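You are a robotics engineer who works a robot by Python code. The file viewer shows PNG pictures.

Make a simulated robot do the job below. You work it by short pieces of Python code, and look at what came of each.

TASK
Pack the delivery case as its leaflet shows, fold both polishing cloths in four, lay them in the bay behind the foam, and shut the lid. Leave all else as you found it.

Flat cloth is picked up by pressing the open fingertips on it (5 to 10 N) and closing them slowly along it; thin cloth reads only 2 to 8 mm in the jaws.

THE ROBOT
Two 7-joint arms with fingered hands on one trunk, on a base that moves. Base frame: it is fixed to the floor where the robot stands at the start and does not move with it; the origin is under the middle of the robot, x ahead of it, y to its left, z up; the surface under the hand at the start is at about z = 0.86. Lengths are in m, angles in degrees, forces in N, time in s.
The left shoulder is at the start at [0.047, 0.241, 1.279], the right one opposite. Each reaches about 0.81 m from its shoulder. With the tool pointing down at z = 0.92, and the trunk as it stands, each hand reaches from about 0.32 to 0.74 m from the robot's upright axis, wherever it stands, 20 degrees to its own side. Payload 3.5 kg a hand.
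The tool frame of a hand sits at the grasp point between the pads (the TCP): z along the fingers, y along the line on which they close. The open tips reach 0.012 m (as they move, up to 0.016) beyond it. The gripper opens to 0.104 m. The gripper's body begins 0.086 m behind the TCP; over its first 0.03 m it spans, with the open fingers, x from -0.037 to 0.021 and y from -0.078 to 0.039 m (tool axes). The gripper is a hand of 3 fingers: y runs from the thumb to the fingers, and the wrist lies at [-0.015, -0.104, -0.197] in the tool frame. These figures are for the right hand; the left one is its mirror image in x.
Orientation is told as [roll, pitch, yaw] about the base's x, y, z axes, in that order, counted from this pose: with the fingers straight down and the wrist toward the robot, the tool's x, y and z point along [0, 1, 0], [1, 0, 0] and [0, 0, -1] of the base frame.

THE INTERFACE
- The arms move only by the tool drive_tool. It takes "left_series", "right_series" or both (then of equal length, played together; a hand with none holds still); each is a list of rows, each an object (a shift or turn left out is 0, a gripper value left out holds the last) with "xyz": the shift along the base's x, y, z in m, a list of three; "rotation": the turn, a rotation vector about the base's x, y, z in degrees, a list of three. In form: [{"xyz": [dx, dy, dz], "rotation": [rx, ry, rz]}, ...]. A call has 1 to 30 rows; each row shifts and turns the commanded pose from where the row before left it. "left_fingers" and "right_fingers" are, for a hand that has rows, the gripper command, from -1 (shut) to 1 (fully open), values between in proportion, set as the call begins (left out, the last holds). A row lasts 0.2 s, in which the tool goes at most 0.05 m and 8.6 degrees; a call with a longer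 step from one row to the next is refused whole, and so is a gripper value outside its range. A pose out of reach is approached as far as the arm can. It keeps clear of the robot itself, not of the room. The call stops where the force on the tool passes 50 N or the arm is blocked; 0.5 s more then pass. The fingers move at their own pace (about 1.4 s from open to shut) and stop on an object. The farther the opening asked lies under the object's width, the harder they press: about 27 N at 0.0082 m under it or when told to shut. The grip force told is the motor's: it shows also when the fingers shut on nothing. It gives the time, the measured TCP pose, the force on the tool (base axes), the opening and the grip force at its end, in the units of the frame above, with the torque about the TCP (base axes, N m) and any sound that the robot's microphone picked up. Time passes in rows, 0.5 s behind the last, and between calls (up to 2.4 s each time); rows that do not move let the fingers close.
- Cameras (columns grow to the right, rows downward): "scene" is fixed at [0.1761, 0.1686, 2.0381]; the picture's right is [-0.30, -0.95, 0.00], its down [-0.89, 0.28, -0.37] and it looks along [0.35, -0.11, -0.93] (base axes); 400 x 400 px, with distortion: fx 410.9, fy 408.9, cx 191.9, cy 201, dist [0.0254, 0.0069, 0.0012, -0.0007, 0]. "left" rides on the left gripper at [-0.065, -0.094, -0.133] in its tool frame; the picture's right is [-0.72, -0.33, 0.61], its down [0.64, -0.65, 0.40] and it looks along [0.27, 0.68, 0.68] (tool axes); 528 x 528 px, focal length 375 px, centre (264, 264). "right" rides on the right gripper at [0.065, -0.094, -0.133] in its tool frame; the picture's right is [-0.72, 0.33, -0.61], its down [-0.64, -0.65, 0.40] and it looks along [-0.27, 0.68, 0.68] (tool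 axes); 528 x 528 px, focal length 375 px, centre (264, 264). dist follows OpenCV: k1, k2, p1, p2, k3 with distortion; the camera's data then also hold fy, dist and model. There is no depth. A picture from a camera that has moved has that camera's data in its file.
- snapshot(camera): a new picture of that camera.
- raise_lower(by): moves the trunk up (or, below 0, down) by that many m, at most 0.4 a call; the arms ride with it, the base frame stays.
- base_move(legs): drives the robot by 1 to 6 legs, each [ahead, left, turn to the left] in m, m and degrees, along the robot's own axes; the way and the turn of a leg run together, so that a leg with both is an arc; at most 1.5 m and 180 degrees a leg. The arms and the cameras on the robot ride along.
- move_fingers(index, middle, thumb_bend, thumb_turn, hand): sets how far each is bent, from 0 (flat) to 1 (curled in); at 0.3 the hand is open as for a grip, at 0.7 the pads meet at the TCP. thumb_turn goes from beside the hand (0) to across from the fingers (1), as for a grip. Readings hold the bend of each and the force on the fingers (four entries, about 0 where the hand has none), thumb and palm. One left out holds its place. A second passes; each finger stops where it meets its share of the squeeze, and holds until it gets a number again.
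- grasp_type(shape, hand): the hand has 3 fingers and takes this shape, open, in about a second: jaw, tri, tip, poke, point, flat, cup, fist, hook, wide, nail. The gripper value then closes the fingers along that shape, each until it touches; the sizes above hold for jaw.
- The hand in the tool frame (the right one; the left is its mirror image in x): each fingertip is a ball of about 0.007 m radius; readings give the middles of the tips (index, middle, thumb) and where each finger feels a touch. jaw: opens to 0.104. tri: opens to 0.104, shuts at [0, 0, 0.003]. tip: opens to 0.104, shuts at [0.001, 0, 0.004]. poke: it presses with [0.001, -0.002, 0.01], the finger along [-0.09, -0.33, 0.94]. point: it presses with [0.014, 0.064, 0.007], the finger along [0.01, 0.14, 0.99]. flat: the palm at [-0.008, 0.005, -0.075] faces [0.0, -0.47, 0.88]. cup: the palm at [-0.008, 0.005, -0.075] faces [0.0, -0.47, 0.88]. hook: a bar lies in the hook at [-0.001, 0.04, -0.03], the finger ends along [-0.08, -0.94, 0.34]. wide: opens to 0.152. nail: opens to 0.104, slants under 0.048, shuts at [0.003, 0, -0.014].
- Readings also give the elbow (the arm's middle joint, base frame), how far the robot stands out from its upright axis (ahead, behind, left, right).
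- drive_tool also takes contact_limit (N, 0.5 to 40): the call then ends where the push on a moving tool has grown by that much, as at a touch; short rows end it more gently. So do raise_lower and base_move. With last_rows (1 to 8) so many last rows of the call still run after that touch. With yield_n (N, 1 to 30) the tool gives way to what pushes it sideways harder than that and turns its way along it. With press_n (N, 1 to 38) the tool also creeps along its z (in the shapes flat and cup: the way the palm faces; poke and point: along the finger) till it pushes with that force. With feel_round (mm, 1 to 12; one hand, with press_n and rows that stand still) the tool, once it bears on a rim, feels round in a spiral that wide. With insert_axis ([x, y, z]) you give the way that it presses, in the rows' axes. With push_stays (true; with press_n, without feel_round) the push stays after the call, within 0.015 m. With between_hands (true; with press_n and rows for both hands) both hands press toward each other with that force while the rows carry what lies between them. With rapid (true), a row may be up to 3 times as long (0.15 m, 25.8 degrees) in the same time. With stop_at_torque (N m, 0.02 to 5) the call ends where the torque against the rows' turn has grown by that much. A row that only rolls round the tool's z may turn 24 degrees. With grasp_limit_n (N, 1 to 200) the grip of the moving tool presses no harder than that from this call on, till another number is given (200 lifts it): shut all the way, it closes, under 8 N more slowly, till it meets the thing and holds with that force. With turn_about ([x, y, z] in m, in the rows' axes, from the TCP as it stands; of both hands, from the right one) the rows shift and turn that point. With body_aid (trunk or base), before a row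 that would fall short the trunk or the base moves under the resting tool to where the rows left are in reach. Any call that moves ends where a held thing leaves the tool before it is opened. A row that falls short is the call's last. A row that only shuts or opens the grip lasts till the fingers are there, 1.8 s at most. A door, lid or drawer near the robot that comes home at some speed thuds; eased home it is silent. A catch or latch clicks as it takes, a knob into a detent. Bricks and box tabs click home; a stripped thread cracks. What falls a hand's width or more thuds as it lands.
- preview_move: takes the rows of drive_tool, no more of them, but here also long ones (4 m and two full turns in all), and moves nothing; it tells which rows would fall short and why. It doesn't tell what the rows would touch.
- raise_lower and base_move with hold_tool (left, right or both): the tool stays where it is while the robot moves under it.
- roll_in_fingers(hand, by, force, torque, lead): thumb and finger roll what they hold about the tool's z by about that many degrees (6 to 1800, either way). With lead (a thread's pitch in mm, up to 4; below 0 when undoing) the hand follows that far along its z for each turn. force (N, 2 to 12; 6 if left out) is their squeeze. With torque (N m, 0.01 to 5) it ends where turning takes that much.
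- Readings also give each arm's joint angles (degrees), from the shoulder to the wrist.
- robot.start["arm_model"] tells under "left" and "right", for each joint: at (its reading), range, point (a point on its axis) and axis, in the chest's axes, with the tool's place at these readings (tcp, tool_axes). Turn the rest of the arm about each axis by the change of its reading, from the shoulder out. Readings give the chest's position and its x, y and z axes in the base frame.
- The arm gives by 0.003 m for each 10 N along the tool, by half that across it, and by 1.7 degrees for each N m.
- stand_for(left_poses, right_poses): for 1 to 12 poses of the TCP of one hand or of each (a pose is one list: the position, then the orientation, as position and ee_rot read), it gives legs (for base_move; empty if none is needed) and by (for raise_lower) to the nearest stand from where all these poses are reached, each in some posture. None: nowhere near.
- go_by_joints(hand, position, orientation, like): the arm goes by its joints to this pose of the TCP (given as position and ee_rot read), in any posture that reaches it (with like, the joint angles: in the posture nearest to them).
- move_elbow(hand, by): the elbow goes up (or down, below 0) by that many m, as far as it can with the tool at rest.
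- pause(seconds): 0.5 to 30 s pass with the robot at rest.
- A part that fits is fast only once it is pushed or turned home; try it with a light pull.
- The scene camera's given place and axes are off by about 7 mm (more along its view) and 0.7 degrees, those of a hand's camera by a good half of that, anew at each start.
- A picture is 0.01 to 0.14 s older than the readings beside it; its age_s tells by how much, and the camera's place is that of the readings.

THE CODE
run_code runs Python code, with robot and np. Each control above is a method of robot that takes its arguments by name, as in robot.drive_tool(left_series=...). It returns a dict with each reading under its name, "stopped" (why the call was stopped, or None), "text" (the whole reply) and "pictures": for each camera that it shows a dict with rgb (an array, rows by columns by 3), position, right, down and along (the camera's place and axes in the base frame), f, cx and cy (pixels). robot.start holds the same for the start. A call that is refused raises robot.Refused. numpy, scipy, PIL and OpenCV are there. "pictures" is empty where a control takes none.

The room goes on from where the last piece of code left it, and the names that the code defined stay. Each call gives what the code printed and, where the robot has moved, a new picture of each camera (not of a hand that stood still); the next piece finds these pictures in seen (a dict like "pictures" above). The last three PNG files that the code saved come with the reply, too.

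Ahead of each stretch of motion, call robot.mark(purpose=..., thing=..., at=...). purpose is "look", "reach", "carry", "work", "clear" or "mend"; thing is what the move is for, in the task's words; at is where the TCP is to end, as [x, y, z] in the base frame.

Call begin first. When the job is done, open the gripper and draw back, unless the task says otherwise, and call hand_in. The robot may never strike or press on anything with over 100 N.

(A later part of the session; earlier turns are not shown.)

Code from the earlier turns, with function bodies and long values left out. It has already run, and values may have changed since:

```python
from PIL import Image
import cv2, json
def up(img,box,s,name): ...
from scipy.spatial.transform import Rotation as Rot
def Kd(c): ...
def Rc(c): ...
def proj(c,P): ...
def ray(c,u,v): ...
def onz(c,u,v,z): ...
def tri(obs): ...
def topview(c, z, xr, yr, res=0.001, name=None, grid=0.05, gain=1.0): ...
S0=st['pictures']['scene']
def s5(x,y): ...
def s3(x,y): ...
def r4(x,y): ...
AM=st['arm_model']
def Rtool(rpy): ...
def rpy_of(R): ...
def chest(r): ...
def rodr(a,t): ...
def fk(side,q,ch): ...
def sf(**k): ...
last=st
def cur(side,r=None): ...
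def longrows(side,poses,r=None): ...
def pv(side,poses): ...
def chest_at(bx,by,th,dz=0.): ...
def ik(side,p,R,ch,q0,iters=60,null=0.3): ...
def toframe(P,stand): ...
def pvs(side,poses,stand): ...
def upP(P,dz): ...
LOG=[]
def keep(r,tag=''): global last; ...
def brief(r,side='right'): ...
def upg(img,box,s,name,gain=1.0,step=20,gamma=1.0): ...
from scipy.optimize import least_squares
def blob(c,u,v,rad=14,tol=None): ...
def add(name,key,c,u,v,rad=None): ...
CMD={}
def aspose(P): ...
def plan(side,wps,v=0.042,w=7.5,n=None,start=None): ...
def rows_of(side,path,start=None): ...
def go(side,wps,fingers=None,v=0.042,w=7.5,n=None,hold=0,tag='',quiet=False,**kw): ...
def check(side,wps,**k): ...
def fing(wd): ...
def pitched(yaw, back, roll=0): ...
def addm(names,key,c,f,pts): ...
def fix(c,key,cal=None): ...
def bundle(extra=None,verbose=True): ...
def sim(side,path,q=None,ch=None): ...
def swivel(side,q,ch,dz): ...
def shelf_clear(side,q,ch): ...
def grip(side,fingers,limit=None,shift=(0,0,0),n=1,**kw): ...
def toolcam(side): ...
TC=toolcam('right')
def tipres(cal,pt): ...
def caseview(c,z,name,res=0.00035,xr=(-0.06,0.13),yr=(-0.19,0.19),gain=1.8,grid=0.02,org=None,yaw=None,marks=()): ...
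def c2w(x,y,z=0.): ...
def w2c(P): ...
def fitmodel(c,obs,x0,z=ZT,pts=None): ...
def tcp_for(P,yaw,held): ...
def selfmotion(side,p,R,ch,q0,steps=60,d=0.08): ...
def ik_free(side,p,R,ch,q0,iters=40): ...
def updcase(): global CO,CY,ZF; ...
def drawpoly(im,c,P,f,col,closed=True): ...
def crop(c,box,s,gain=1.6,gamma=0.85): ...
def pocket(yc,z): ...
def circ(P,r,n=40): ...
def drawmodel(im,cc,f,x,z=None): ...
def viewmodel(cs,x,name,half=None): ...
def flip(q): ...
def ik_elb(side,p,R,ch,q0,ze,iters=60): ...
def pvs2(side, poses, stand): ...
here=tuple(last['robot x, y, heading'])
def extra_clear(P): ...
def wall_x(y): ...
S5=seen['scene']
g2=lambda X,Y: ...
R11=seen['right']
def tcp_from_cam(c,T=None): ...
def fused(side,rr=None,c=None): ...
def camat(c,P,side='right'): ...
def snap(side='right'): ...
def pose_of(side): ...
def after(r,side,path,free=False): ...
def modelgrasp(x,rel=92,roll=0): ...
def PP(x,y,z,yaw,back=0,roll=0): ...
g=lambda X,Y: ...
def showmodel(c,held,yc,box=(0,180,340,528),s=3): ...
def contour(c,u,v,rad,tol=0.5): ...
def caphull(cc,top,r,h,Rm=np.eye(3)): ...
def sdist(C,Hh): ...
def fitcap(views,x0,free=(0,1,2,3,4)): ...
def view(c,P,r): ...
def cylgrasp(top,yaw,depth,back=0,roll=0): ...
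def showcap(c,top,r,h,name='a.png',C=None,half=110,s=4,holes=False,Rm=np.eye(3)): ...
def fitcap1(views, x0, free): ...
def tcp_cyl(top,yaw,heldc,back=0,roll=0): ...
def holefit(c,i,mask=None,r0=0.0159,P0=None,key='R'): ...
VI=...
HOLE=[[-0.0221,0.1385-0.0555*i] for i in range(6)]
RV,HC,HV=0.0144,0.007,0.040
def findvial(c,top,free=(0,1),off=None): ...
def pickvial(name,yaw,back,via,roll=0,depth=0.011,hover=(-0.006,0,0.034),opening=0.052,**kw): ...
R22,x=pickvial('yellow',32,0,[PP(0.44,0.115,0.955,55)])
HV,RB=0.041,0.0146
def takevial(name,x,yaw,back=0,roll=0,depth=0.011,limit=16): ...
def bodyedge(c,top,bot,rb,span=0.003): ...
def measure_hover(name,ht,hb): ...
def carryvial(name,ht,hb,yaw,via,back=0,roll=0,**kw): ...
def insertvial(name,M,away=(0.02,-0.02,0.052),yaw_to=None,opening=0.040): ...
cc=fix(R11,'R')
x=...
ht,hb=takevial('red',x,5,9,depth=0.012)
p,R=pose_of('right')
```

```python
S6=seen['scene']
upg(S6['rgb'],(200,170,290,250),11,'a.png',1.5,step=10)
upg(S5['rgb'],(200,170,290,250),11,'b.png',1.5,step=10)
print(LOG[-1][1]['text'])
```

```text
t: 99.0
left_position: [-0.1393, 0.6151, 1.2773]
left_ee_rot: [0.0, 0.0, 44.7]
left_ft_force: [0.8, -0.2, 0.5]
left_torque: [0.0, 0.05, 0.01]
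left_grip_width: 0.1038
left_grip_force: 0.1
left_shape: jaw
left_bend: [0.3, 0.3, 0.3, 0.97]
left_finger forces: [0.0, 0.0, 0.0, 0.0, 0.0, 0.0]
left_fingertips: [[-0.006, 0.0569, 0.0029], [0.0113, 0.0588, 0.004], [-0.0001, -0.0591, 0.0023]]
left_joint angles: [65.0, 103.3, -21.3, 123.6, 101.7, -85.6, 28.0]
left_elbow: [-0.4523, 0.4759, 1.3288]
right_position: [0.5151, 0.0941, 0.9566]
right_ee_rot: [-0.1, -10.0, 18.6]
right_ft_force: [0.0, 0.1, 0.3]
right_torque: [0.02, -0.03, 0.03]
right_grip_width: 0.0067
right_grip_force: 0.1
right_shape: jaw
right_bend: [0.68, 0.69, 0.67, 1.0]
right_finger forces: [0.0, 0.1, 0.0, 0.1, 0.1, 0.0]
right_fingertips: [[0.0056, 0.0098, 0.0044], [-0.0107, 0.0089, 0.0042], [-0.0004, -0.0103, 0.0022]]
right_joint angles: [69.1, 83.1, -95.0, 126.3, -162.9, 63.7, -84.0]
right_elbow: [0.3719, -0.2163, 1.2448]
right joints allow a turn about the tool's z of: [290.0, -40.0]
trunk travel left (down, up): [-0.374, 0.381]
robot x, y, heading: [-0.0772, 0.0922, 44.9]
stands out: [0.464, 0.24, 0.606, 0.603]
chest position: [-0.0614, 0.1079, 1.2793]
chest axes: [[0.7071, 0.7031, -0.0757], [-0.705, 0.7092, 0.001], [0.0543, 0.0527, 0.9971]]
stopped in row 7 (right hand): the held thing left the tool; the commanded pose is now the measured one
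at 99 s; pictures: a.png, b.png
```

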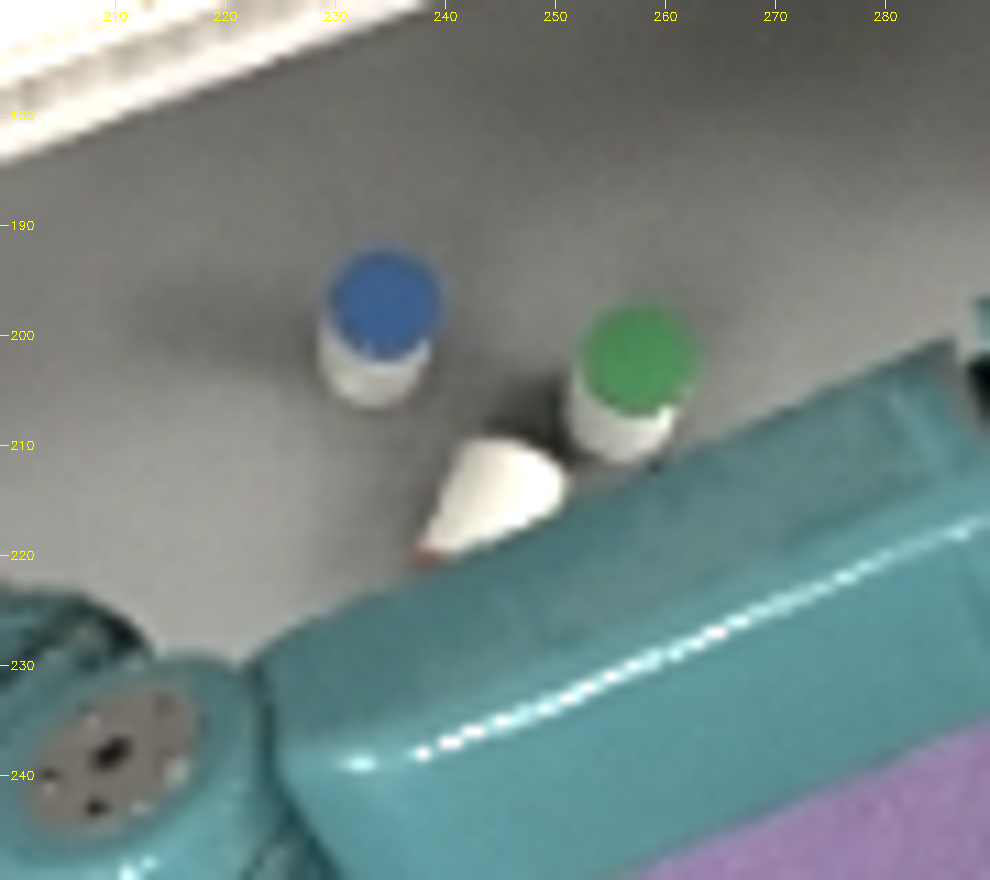

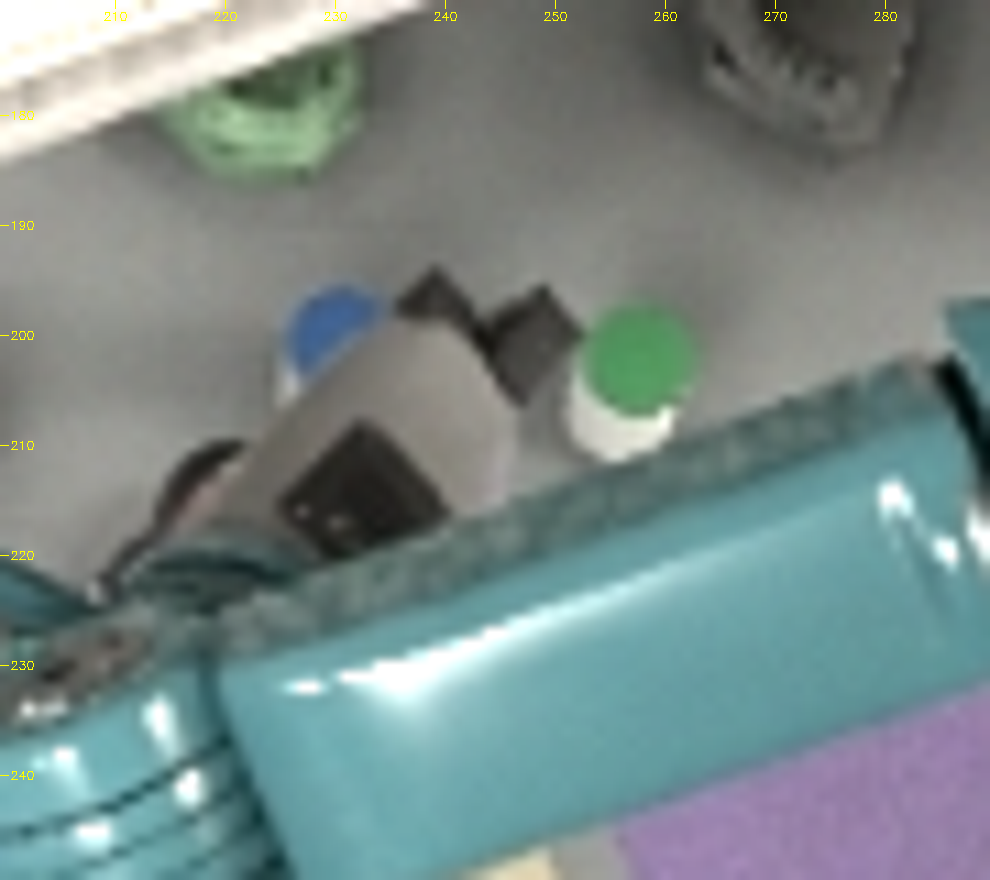

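```python
cs=fix(S6,'S')
b_=onz(cs,246.2,212.3,0.878); l1=onz(cs,241.2,211,0.878); l2=onz(cs,237.3,220,0.878)
print(b_,np.degrees(np.arctan2(*(l2-l1)[1::-1])),'blue',onz(cs,234.5,197,0.902),'green',onz(cs,257.6,202.2,0.902))
print('cloth corner',onz(fix(S0,'S'),*s3(741,201),0.865))
dh=140.; dv=np.array([np.cos(np.radians(dh)),np.sin(np.radians(dh)),0])
print('lean test',(pitched(50,0,42)@np.array([-0.015,-0.104,-0.197])).round(3),(pitched(50,0,-42)@np.array([-0.015,-0.104,-0.197])).round(3))
Gr=(b_+0.027*dv,pitched(50,0,-42))
h=c2w(*HOLE[0])
pre=[PP(0.50,0.0,0.95,35,4,-22),(Gr[0]+[0,0,0.05],Gr[1]),Gr]
print(pvs2('right',pre,here))
for Y in(0,20,45,70):
    print(Y,pvs2('right',pre+[(Gr[0]+[0,0,0.07],Gr[1]),PP(0.47,0.1,0.97,(50+Y)/2,0,-5),PP(0.33,0.3,0.97,Y,0,30),PP(h[0],h[1],0.95,Y,0,48),PP(h[0],h[1],0.9,Y,0,48)],here))
```

```text
[ 0.5274103  -0.11697033  0.878     ] 138.84106598185866 blue [ 0.57614795 -0.09422044  0.902     ] green [ 0.5404749  -0.15431121  0.902     ]
cloth corner [ 0.48770242 -0.10593792  0.865     ]
lean test [ 0.043 -0.172  0.136] [-0.159 -0.002  0.156]
right hand would fall short: row 1, 2, 3 (row 1: joint 3, 5 at its end (1 is at the shoulder); short by 0.012 m and 3.0 degrees; another posture of the arm reaches the last pose; with body_aid the robot looks for a place from which the rows are in reach)
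0 right hand would fall short: row 1, 2, 3, 4, 5 (row 1: joint 3, 5 at its end (1 is at the shoulder); short by 0.012 m and 3.0 degrees; another posture of the arm reaches the last pose; with body_aid the robot looks for a place from which the rows are in reach)
20 right hand would fall short: row 1, 2, 3, 4, 5, 7 (row 1: joint 3, 5 at its end (1 is at the shoulder); short by 0.012 m and 3.0 degrees; another posture of the arm reaches the last pose; with body_aid the robot looks for a place from which the rows are in reach)
45 right hand would fall short: row 1, 2, 3, 4, 5, 7, 8 (row 1: joint 3, 5 at its end (1 is at the shoulder); short by 0.012 m and 3.0 degrees; another posture of the arm reaches the last pose; with body_aid the robot looks for a place from which the rows are in reach)
70 right hand would fall short: row 1, 2, 3, 4, 5 (row 1: joint 3, 5 at its end (1 is at the shoulder); short by 0.012 m and 3.0 degrees; another posture of the arm reaches the last pose; with body_aid the robot looks for a place from which the rows are in reach)
at 100 s; pictures: scene
```

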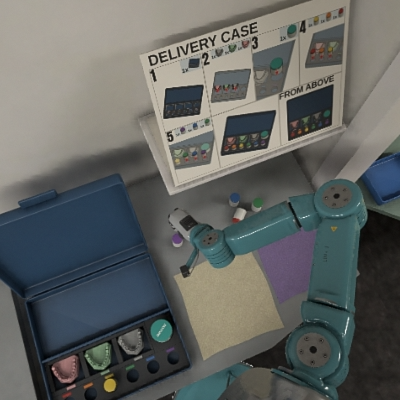

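```python
ims=[seen['scene']['rgb']]
for i in range(2):
    r=keep(robot.pause(seconds=2.0),'pause'); ims.append(robot.snapshot(camera='scene')['pictures']['scene']['rgb'])
Image.fromarray(np.hstack([np.array(Image.fromarray(np.clip(a[180:245,205:275]*1.4,0,255).astype(np.uint8)).resize((490,455),Image.BICUBIC)) for a in ims])).save('a.png')
```

```text
at 104 s; pictures: scene, a.png
```

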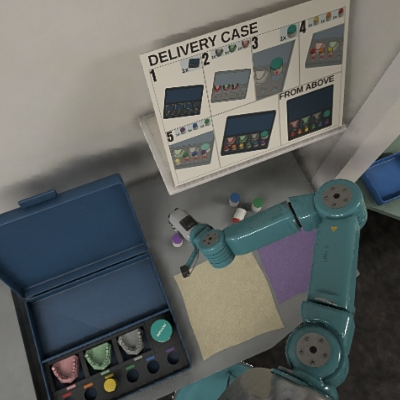

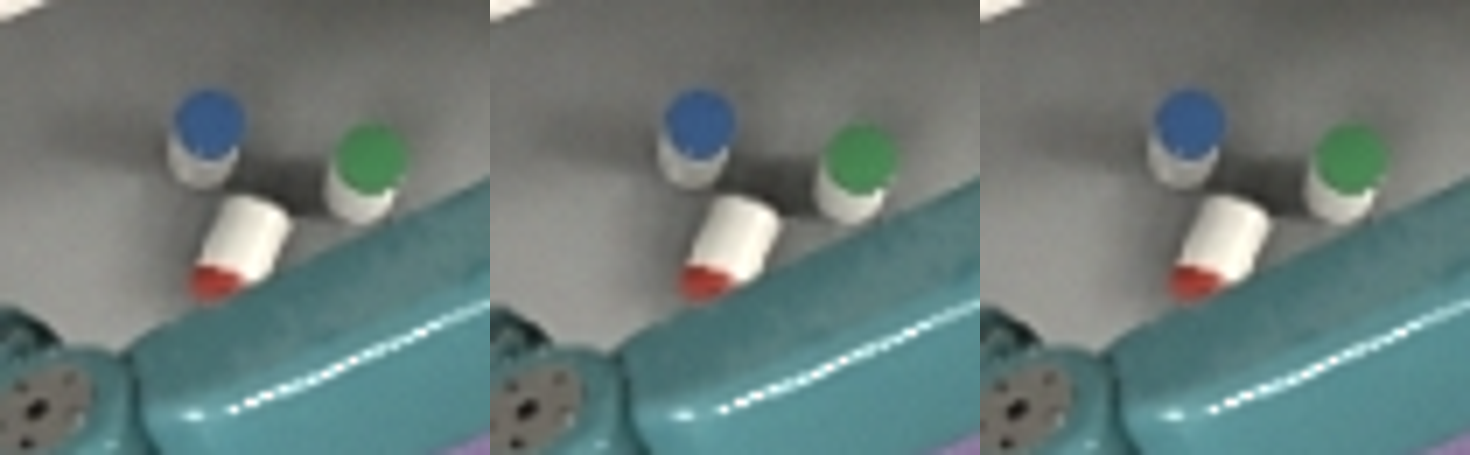

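```python
S7=seen['scene']; cs=fix(S7,'S')
rb_=onz(cs,242,209.3,0.878); rt_=onz(cs,235.7,221,0.878); print(rb_,rt_,np.linalg.norm(rb_-rt_),np.degrees(np.arctan2(*(rt_-rb_)[1::-1])))
rg=np.array(AM['right']['range'])
def best(P,ch,fam=1,zs=(1.12,1.17,1.22,1.27),side='right'):
    out=[]
    for ze in zs:
        for seed in([75,50,-95,90,-130,50,-110],[75,50,-95,90,-130,90,-20],[75,60,-95,90,-70,50,-190]):
            q,err,mg,pts=ik_elb(side,P[0],P[1],ch,seed,ze+ch[0][2]-1.28,40)
            if err>0.001: continue
            if np.sign(q[5])!=fam: q=np.r_[q[:4],q[4]+180,-q[5],q[6]+180]
            q=(q+180)%360-180; m=np.minimum(q-rg[:,0],rg[:,1]-q); out.append((round(m.min()),int(m.argmin())+1,ze,q.round(0).astype(int).tolist())); break
    return max(out) if out else None
ch=chest(last)
for yaw,roll in((30,40),(45,40),(45,30),(55,30),(60,20),(45,50),(30,55)):
    P=cylgrasp(VI['orange'],yaw,0.013,0,roll); print('orange',yaw,roll,best(P,ch),'cam',(P[0]+P[1]@TC['position']).round(3),'wr',(P[0]+P[1]@[-0.015,-0.104,-0.197]).round(3))
c0=rb_+0.027*(rt_-rb_)/np.linalg.norm(rt_-rb_)
for stand in(here,(-0.08,0.09,25),(-0.12,0.06,25),(-0.1,0.12,20)):
    c_=chest_at(*stand); print(stand)
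    print('  red pick A',best((c0,pitched(49,0,-42)),c_),' B',best((c0,pitched(-131,0,42)),c_))
    for Y in(0,30,60): print('  red place A',Y,best(PP(h[0],h[1],0.9,Y,0,48),c_))
    for Y in(90,130,170): print('  red place B',Y,best(PP(h[0],h[1],0.9,Y,0,-48),c_))
```

```text
[ 0.5401549  -0.10813796  0.878     ] [ 0.51043169 -0.07772234  0.878     ] 0.04252738665978837 134.3403560258132
orange 30 40 (21, 3, 1.22, [83, 51, -126, 63, 30, 15, 119]) cam [0.528 0.178 1.039] wr [0.571 0.085 1.037]
orange 45 40 (30, 7, 1.17, [67, 46, -93, 40, -20, 40, 142]) cam [0.551 0.165 1.039] wr [0.616 0.085 1.037]
orange 45 30 (23, 3, 1.22, [83, 47, -124, 53, -3, 25, 137]) cam [0.532 0.183 1.043] wr [0.597 0.105 1.059]
orange 55 30 (29, 7, 1.17, [67, 43, -83, 37, -42, 46, 143]) cam [0.546 0.174 1.043] wr [0.623 0.108 1.059]
orange 60 20 (24, 3, 1.22, [84, 43, -123, 47, -15, 34, 132]) cam [0.53  0.184 1.043] wr [0.609 0.127 1.076]
orange 45 50 None cam [0.568 0.147 1.031] wr [0.632 0.069 1.01 ]
orange 30 55 (40, 3, 1.17, [66, 50, -107, 48, 25, 33, 125]) cam [0.546 0.146 1.025] wr [0.587 0.056 0.996]
(-0.0773, 0.0923, 44.9)
  red pick A (2, 5, 1.27, [-35, 94, -24, 120, 162, 61, -99])  B (19, 6, 1.22, [81, 58, -125, 87, -106, 96, 49])
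  red place A 0 (5, 2, 1.22, [87, -18, -137, 89, -150, 83, 21])
  red place A 30 (-10, 5, 1.12, [64, 14, -107, 97, 174, 58, -27])
  red place A 60 (13, 3, 1.22, [87, 9, -134, 87, 146, 22, 13])
  red place B 90 (3, 5, 1.17, [74, -17, -119, 76, -161, 85, -124])
  red place B 130 (-14, 5, 1.12, [64, 10, -103, 96, 178, 53, -160])
  red place B 170 (42, 2, 1.12, [62, 19, -92, 87, -100, 21, 95])
(-0.08, 0.09, 25)
  red pick A (-11, 5, 1.27, [99, 53, -152, 109, 175, 57, -98])  B (10, 6, 1.17, [73, 28, -109, 61, -117, 105, 32])
  red place A 0 (-4, 2, 1.17, [73, -27, -128, 72, -163, 73, -2])
  red place A 30 (-14, 5, 1.22, [87, -21, -138, 78, -178, 42, 6])
  red place A 60 (17, 2, 1.12, [63, -6, -98, 60, -94, 15, -144])
  red place B 90 (-15, 2, 1.17, [70, -38, -125, 55, -160, 68, -133])
  red place B 130 (-8, 5, 1.12, [63, -11, -104, 77, -172, 37, -174])
  red place B 170 (15, 2, 1.12, [62, -8, -92, 60, -71, 32, 58])
(-0.12, 0.06, 25)
  red pick A (-15, 5, 1.27, [99, 46, -150, 99, -179, 52, -98])  B (18, 3, 1.17, [77, 11, -129, 32, -98, 94, 20])
  red place A 0 (-6, 2, 1.17, [73, -29, -127, 59, -161, 63, -6])
  red place A 30 (-10, 5, 1.12, [63, -10, -103, 64, -174, 32, -46])
  red place A 60 (2, 2, 1.17, [75, -21, -131, 36, 18, 18, 139])
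  red place B 90 (-13, 2, 1.12, [50, -36, -93, 38, 170, 58, -158])
  red place B 130 (0, 7, 1.12, [62, -14, -99, 64, -163, 29, 172])
  red place B 170 (3, 2, 1.12, [57, -20, -68, 34, -80, 49, 42])
(-0.1, 0.12, 20)
  red pick A (-11, 5, 1.27, [99, 49, -151, 101, 175, 49, -99])  B (16, 6, 1.17, [75, 20, -114, 47, -116, 99, 23])
  red place A 0 (-3, 5, 1.17, [74, -25, -127, 77, -167, 72, -3])
  red place A 30 (-13, 5, 1.22, [87, -19, -138, 80, 177, 39, 6])
  red place A 60 (13, 2, 1.17, [75, -10, -120, 60, -9, 7, 152])
  red place B 90 (-11, 2, 1.17, [71, -34, -124, 63, -163, 69, -133])
  red place B 130 (-6, 5, 1.12, [63, -9, -105, 80, -170, 34, -178])
  red place B 170 (15, 2, 1.12, [62, -8, -92, 60, -67, 36, 52])
at 104 s; pictures: none, as the robot has not moved
```

```python
dv=(rt_-rb_)/np.linalg.norm(rt_-rb_); dh=np.degrees(np.arctan2(dv[1],dv[0])); mid_=(rt_+rb_)/2
Rr=pitched(dh+90-360,0,42); print(dh,(Rr@[-0.015,-0.104,-0.197]).round(3))
gc=mid_+0.0065*dv; gc[2]=0.8635+0.0146+0.001
Gr=(gc-Rr@np.array([-0.0025,0,0.004]),Rr)
Wr=[PP(0.51,0.03,0.965,-45,2,12),PP(0.51,-0.05,0.955,-105,0,32),(Gr[0]+[-0.008,0.008,0.045],Rr)]
CMD.pop('right',None)
print(check('right',Wr+[Gr],w=8.2),sim('right',plan('right',Wr+[Gr])))
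for Y in(-150,-165,-180):
    print(Y,pvs2('right',Wr+[Gr,(Gr[0]+[0,0,0.07],Rr),PP(0.44,0.08,0.965,-136,0,15),PP(0.32,0.29,0.965,(Y-136)/2,0,-25),PP(h[0],h[1],0.955,Y,0,-48),PP(h[0],h[1],0.9,Y,0,-48)],here))
```

```text
134.3403560258132 [-0.026  0.175  0.136]
(22, 'every row is in reach') ({'wrist': 0.062, 'fore': 0.052, 'elbow': 0.065, 'hand': 0.073}, np.float64(0.0104), array([  63.,   60.,  -96.,   83., -115.,  108.,   45.]))
-150 every row is in reach
-165 every row is in reach
-180 every row is in reach
at 104 s; pictures: scene
```

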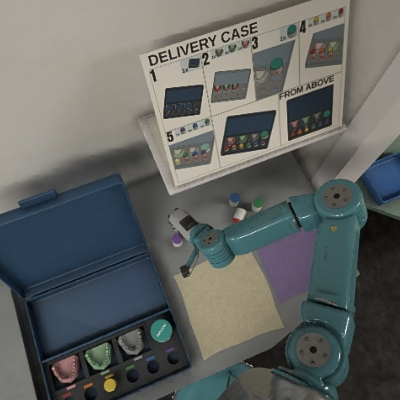

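```python
robot.mark(purpose='mend',thing='red vial',at=Gr[0].tolist())
r=go('right',Wr,fingers=fing(0.05),w=8.2,tag='hover lying red')
R24=snap(); cc=fix(R24,'R')
def axisframe(a):
    a=a/np.linalg.norm(a); u=np.cross([0,0,1.],a) if abs(a[2])<0.9 else np.cross([0,1.,0],a); u/=np.linalg.norm(u); return np.stack([u,np.cross(a,u),a],1)
showcap(R24,mid_+0.0205*dv,RV,(0,HC,HV),half=110,Rm=axisframe(dv))
```

```text
t 109.1 stop None pos [0.5113, -0.0801, 0.9294] rot [42.3, -0.2, -135.5] F [-0.8, -0.2, -0.8] T [-0.01, 0.01, 0.01] w 0.0496 gf 0.1 q [66.3, 63.9, -93.6, 91.8, -112.9, 115.3, 47.3] elb [0.4065, -0.1338, 1.2003]
["right joints allow a turn about the tool's z of: [130.0, -80.0]"]
at 109 s; pictures: scene, right, a.png
```

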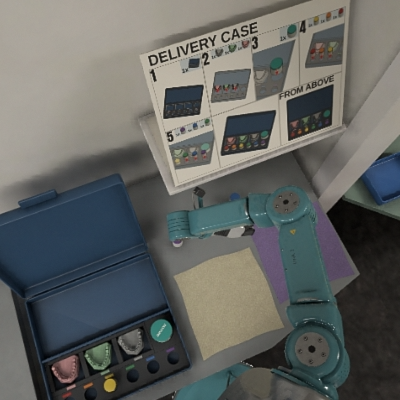

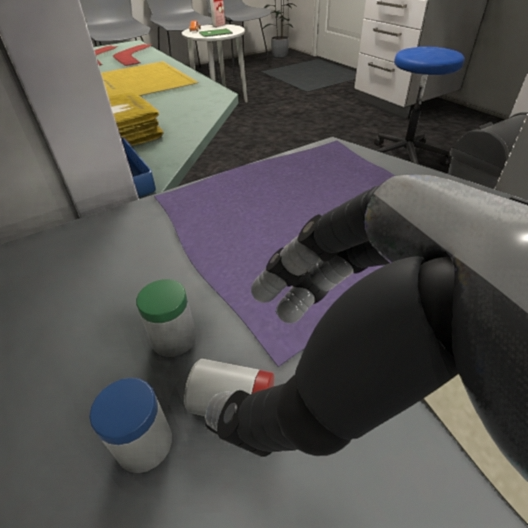

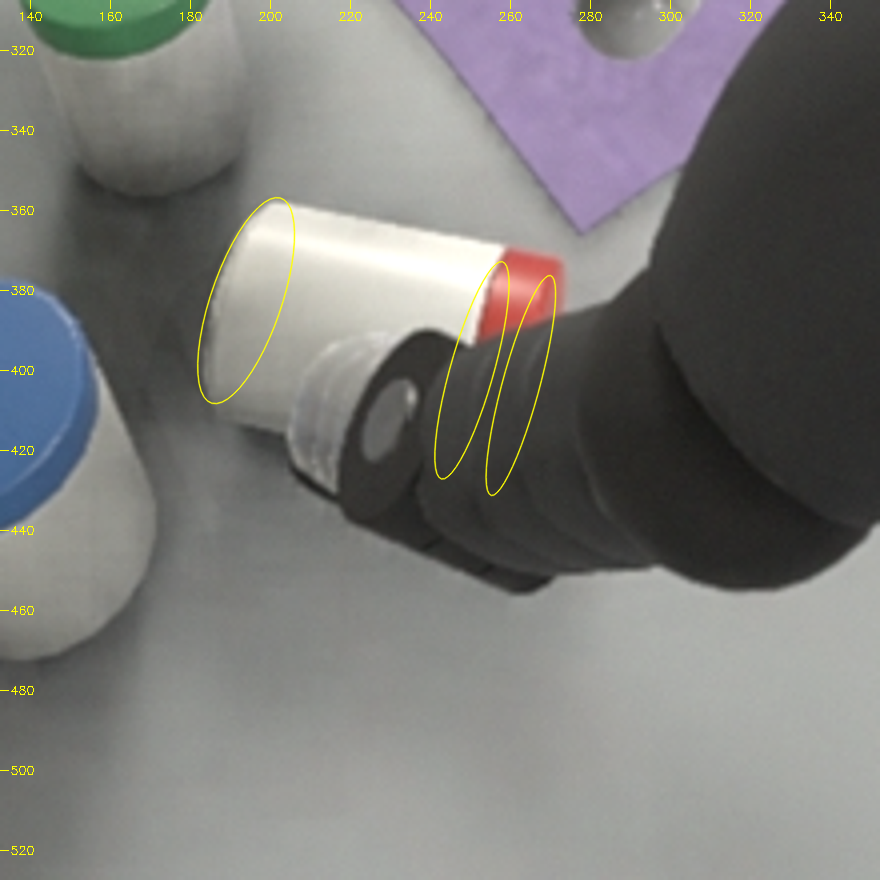

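```python
u,v=proj(cc,mid_+0.0205*dv)[0]; x0=int(np.clip(u-130,0,308)); y0=int(np.clip(v-90,0,308))
g=lambda X,Y:(x0+(X+.5)/4-.5,y0+(Y+.5)/4-.5)
C=np.array([g(*P) for P in[(300,206),(400,225),(500,244),(552,256),(245,225),(222,275),(208,330),(205,375),(566,275),(565,305),(245,422),(285,431)]])
def f(x):
    a=np.array([np.cos(np.radians(x[2])),np.sin(np.radians(x[2])),0]); return sdist(C,caphull(cc,np.array([x[0],x[1],0.8781])+0.0205*a,RB,HV,axisframe(a)))
s=least_squares(f,[*mid_[:2],dh],x_scale=[.001,.001,1]); print(s.x,s.fun.round(1),mid_,dh)
dh=s.x[2]; dv=np.array([np.cos(np.radians(dh)),np.sin(np.radians(dh)),0]); mid_=np.r_[s.x[:2],0.8781]
for n,P0 in(('blue',[0.576,-0.094,0.9045]),('green',VI['green'])):
    x,m,_=findvial(R24,P0); print(n,x.round(4),m); VI[n]=list(x)
Rr=pitched(dh-270,0,42); gc=mid_+0.0065*dv+[0,0,0.0007]
Gr=(gc-Rr@np.array([-0.0025,0,0.004]),Rr)
W=[(Gr[0]+[-0.001,0.001,0.024],Rr),Gr]; c_=check('right',W,v=0.014); print(c_)
if 'every' in c_[1]:
    r=go('right',W,v=0.014,tag='at lying red',contact_limit=5)
    print(Gr[0],pose_of('right')[0])
    R25=snap(); showcap(R25,mid_+0.0205*dv,RV,(0,HC,HV),half=110,Rm=axisframe(dv))
```

```text
[ 5.24030182e-01 -9.27500408e-02  1.38708708e+02] [-0.2  0.3  0.8  0.6  0.7  0.9  1.   0.7  1.6  1.8  0.7  0.6] [ 0.5252933  -0.09293015  0.878     ] 134.3403560258132
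blue [ 0.5754 -0.0955  0.9045] 0.14
green [ 0.5406 -0.1557  0.9045] 0.2
(5, 'every row is in reach')
t 111.4 stop None pos [0.5194, -0.0882, 0.8838] rot [42.0, -0.3, -131.4] F [0.2, 0.6, 0.6] T [-0.01, 0.0, 0.01] w 0.0496 gf 0.1 q [64.2, 61.3, -99.1, 86.8, -116.4, 106.8, 44.6] elb [0.4041, -0.1239, 1.1872]
["right joints allow a turn about the tool's z of: [130.0, -110.0]"]
[ 0.5185312  -0.08792055  0.88344541] [ 0.51905296 -0.0883117   0.88311877]
at 111 s; pictures: scene, right, a.png
```

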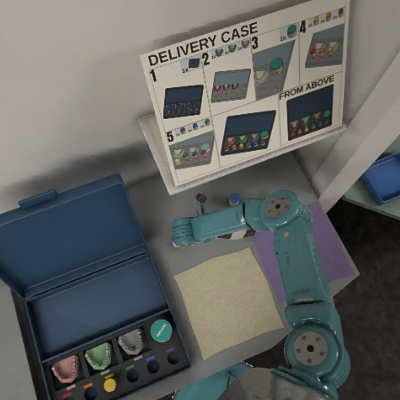

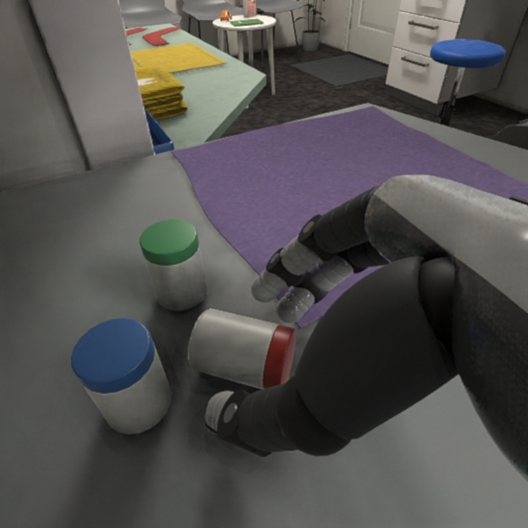

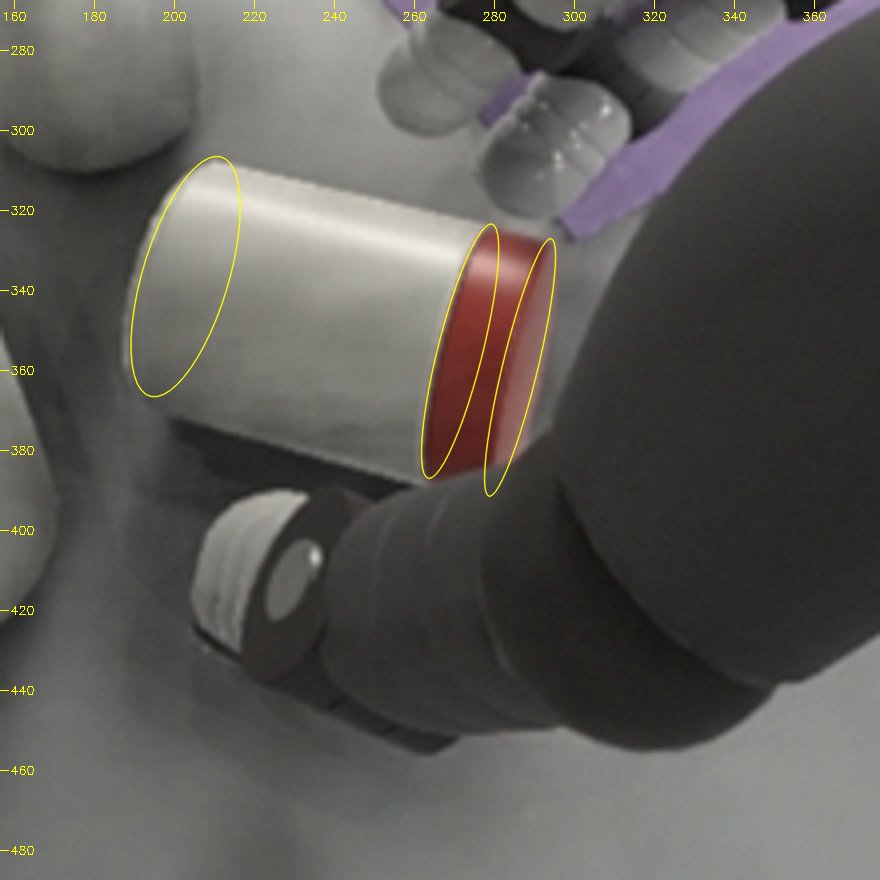

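```python
r=grip('right',fing(0.0235),16,n=5)
r=keep(robot.pause(seconds=1.0),'pause'); print(r['right_grip_width'],r['right_grip_force'],r['right_finger forces'],r['right_fingertips'],r.get('right_touch'),r['right_ft_force'])
R26=snap(); showcap(R26,mid_+0.0205*dv,RV,(0,HC,HV),half=110,Rm=axisframe(dv))
```

```text
t 113.9 stop None pos [0.5192, -0.0878, 0.8843] rot [41.9, -0.3, -131.6] F [0.5, -0.5, 0.3] T [-0.01, 0.0, -0.04] w 0.0261 gf 5.8 q [64.3, 61.3, -99.1, 86.9, -116.3, 106.9, 44.6] elb [0.4041, -0.1239, 1.1872]
  tips [[0.0068, 0.0169, 0.0044], [-0.01, 0.02, 0.0049], [-0.0002, -0.0196, 0.0017]] ff [2.8, 1.5, 0.1, 0.0, 3.9, 0.0] ["right joints allow a turn about the tool's z of: [130.0, -110.0]"] {'right_touch': [[0.0036, 0.0131, 0.0058], [-0.0106, 0.0157, 0.0042], [-0.0006, -0.0131, 0.0041]]}
0.0238 3.0 [3.7, 1.5, 0.1, 0.0, 4.6, 0.0] [[0.0068, 0.0169, 0.0044], [-0.01, 0.02, 0.0049], [0.0003, -0.02, 0.0026]] [[0.0034, 0.0136, 0.0062], [-0.0105, 0.0134, 0.0034], [-0.0008, -0.0152, 0.0038]] [-0.8, 0.7, 2.1]
at 115 s; pictures: scene, right, a.png
```

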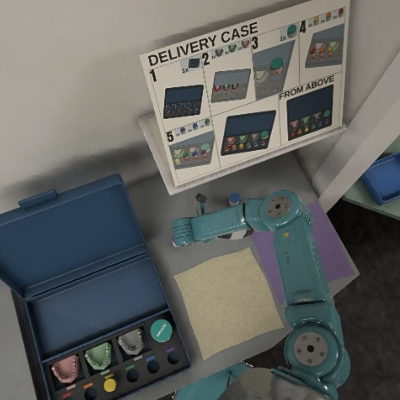

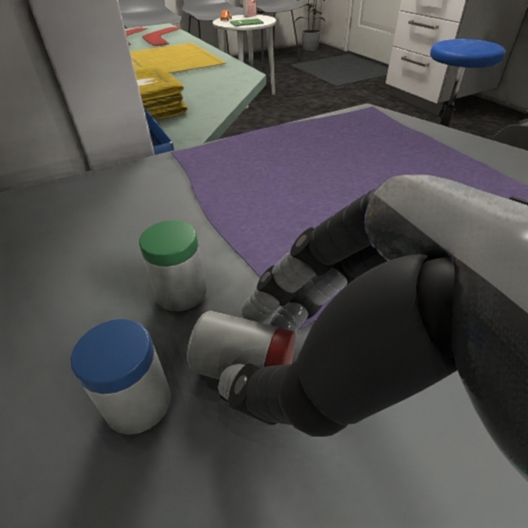

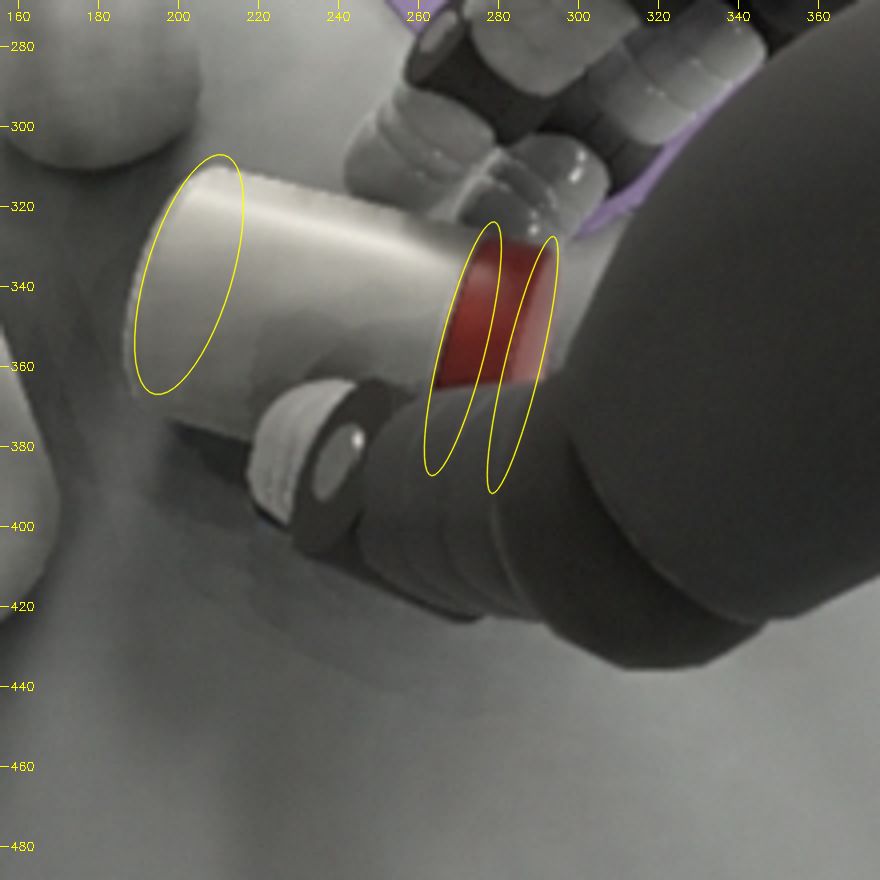

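```python
p,R=R26['tcp']; top0=mid_+0.0205*dv+0.0015*(-R[:,1]); ht=R.T@(top0-p); ax_t=R.T@dv; print(ht,ax_t)
robot.mark(purpose='carry',thing='red vial',at=[h[0],h[1],0.9])
r=go('right',[(p+[0,0,0.018],R),(p+[-0.025,0.015,0.05],R)],v=0.014,tag='lift red')
print(r['right_finger forces'],r['right_fingertips'])
R27=snap(); p,R=R27['tcp']; showcap(R27,p+R@ht,RV,(0,HC,HV),half=110,Rm=axisframe(R@ax_t))
```

```text
[-0.0138586  -0.00136004 -0.00519865] [-0.74332553  0.00356164 -0.66892038]
t 116.6 stop None pos [0.4954, -0.0717, 0.9328] rot [42.1, -0.1, -131.4] F [0.0, 0.4, -0.4] T [0.02, 0.0, 0.0] w 0.0229 gf 2.5 q [74.2, 64.6, -104.8, 99.2, -110.2, 112.8, 51.2] elb [0.4061, -0.1312, 1.2171]
["right joints allow a turn about the tool's z of: [140.0, -60.0]"]
[1.2, 1.3, 0.0, 0.0, 2.5, 0.1] [[0.0068, 0.0169, 0.0044], [-0.01, 0.02, 0.0049], [0.0003, -0.02, 0.0026]]
at 117 s; pictures: scene, right, a.png
```

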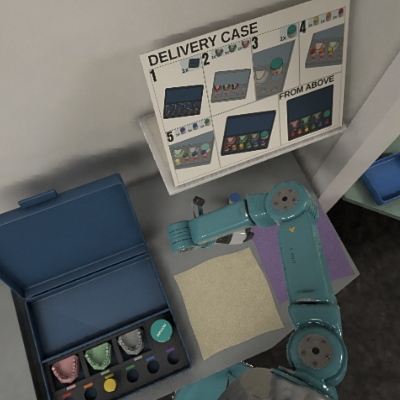

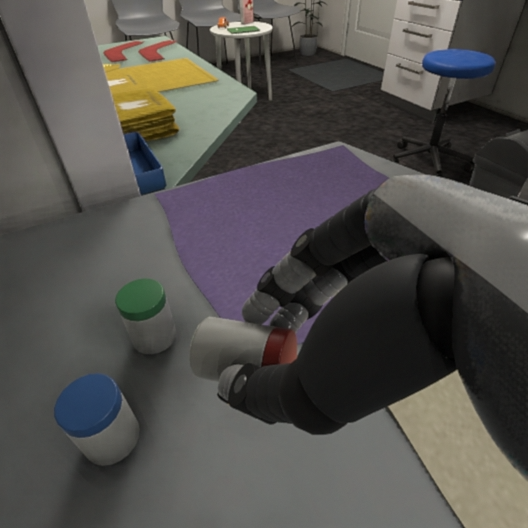

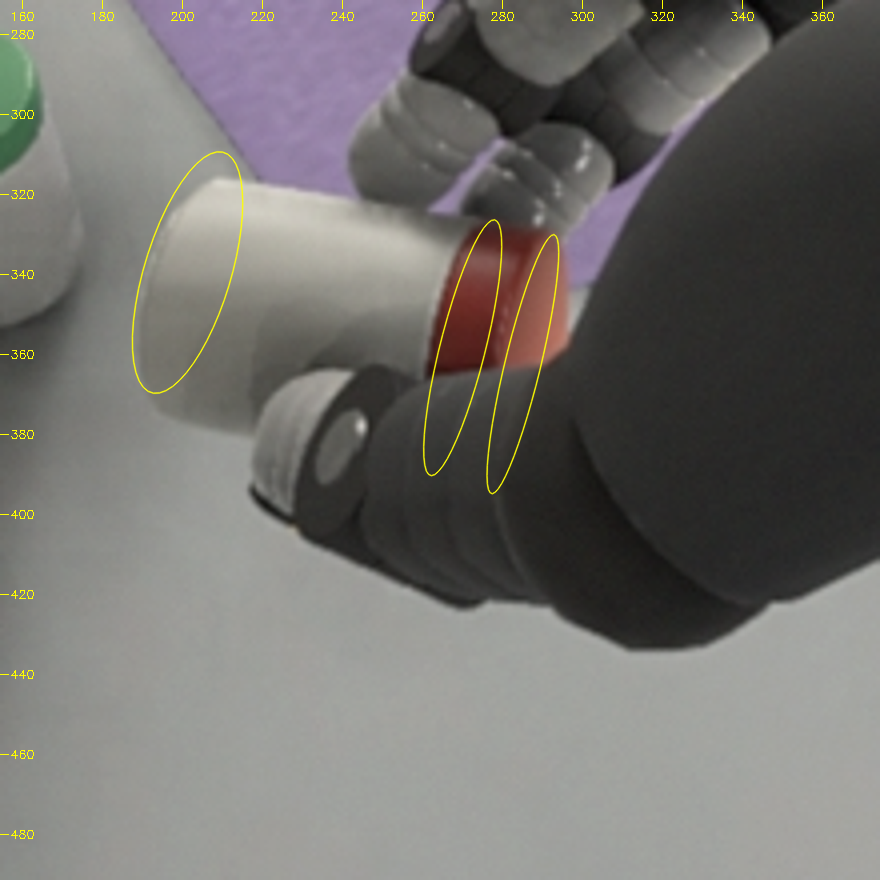

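```python
TCf=fix(TC,'R')
def cyl_res(x,sil,capb,topr,tips,wt=0.0008):
    top=x[:3]; a=Rot.from_rotvec([x[3],x[4],0]).apply(A0) if False else x[3:6]/np.linalg.norm(x[3:6]); F=axisframe(a)
    out=[sdist(sil,caphull(TCf,top,RB,HV,F)),[(np.linalg.norm(x[3:6])-1)*100]]
    for C_,dz,r_ in((capb,HC,RV),(topr,0,RV-0.0003)):
        if len(C_):
            uv=proj(TCf,top-dz*a+r_*np.stack([np.cos(np.linspace(0,6.283,360)),np.sin(np.linspace(0,6.283,360)),np.zeros(360)],1)@F.T)
            out.append(np.linalg.norm(C_[:,None]-uv[None],axis=2).min(1))
    d=np.array(tips)-top; dist=np.linalg.norm(np.cross(d,a),axis=1); out.append((dist-0.0198)/wt)
    return np.concatenate(out)
u,v=proj(fix(R27,'R'),p+R@ht)[0]; x0=int(np.clip(u-130,0,308)); y0=int(np.clip(v-90,0,308))
g=lambda X,Y:(x0+(X+.5)/4-.5,y0+(Y+.5)/4-.5)
sil=np.array([g(*P) for P in[(225,178),(300,189),(400,206),(480,222),(180,208),(152,262),(137,330),(145,385),(175,420),(240,435),(555,245),(568,295),(568,340)]])
capb=np.array([g(*P) for P in[(470,232),(447,268),(434,315),(428,362)]]); topr=np.array([g(*P) for P in[(525,262),(507,305),(497,355)]])
s=least_squares(cyl_res,np.r_[ht,ax_t],args=(sil,capb,topr,last['right_fingertips']),x_scale=[.001]*3+[.03]*3); print(s.x.round(4),s.fun.round(1))
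ht=s.x[:3]; ax_t=s.x[3:]/np.linalg.norm(s.x[3:])
print('axis from tool -z: roll',np.degrees(np.arctan2(-ax_t[0],-ax_t[2])),'side',np.degrees(np.arcsin(ax_t[1])))
for t in last['right_fingertips']:
    d=np.array(t)-ht; al=d@ax_t; print('below top',round(-al,4),'radial',(d-al*ax_t).round(4))
showcap(R27,p+R@ht,RV,(0,HC,HV),half=110,Rm=axisframe(R@ax_t))
```

```text
[-0.0144 -0.001  -0.0051 -0.6452 -0.0044 -0.764 ] [-0.2  0.1  0.1 -0.6  0.1  0.6  1.   0.2 -0.1 -0.1 -1.   0.8  1.5 -0.
  0.4  1.   0.5  0.3  0.8  0.4  0.7  0.8  1.7  0.4]
axis from tool -z: roll 40.18260056385147 side -0.25493179858856674
below top 0.021 radial [ 0.0076  0.0178 -0.0066]
below top 0.0105 radial [-0.0024  0.0209  0.0019]
below top 0.0153 radial [ 0.0048 -0.0191 -0.004 ]
at 117 s; pictures: a.png
```

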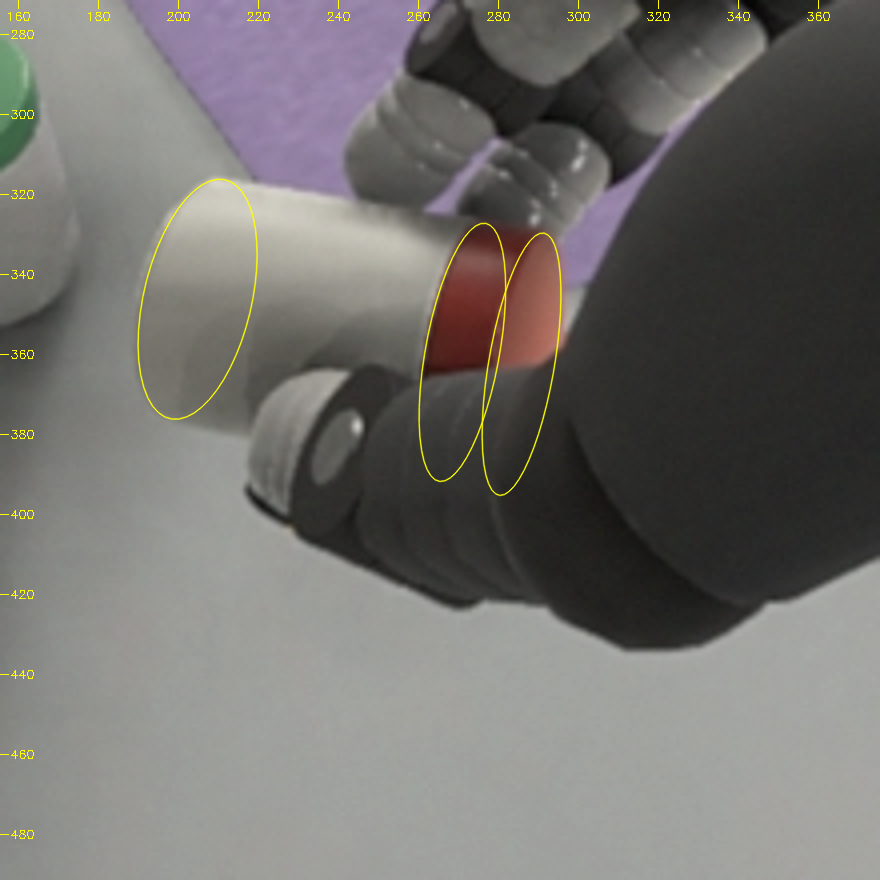

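```python
c=snap(); a=c['rgb'][305:385,180:300].astype(float); b=R27['rgb'][305:385,180:300].astype(float)
print(cv2.phaseCorrelate(a.mean(2),b.mean(2)))
showcap(c,p+R@ht,RV,(0,HC,HV),half=110,Rm=axisframe(R@ax_t),name='b.png')
W=[PP(0.45,-0.02,0.935,-133,0,12),PP(0.385,0.06,0.93,-140,0,-22),PP(0.35,0.10,0.932,-145,0,-40)]
c_=check('right',W,w=8); print(c_)
print(pvs2('right',W+[PP(0.27,0.3,0.965,-158,0,-40),PP(h[0],h[1],0.95,-165,0,-40),PP(h[0],h[1],0.9,-165,0,-40)],here))
```

```text
((0.010886393758653412, -0.005948646341508379), 0.9799750776295458)
(12, 'every row is in reach')
every row is in reach
at 117 s; pictures: scene, b.png
```

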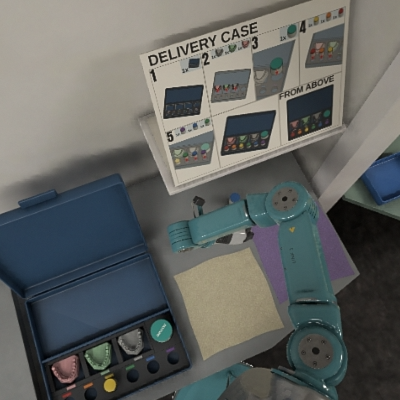

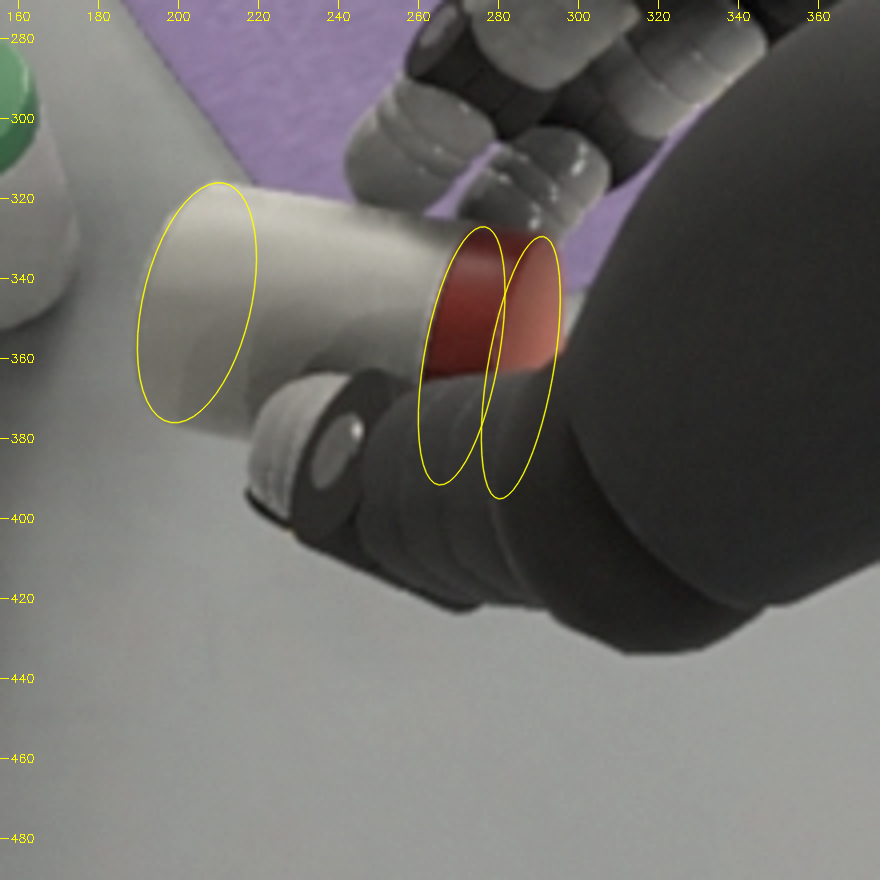

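```python
r=go('right',W,w=7,tag='upright red'); print(r['right_finger forces'],r['right_fingertips'])
R28=snap(); p,R=R28['tcp']; showcap(R28,p+R@ht,RV,(0,HC,HV),half=110,Rm=axisframe(R@ax_t))
```

```text
t 119.9 stop None pos [0.3505, 0.0993, 0.9324] rot [-40.1, 0.2, -145.3] F [-0.6, 0.2, 0.2] T [0.03, -0.01, 0.05] w 0.0225 gf 0.7 q [65.6, 70.6, -89.0, 94.7, -51.5, 83.9, 8.2] elb [0.3974, -0.1619, 1.2155]
["right joints allow a turn about the tool's z of: [160.0, -140.0]"]
[0.5, 0.5, 0.0, 0.0, 1.0, 0.0] [[0.0068, 0.0169, 0.0044], [-0.01, 0.02, 0.0049], [0.0004, -0.0211, 0.0029]]
at 120 s; pictures: scene, right, a.png
```

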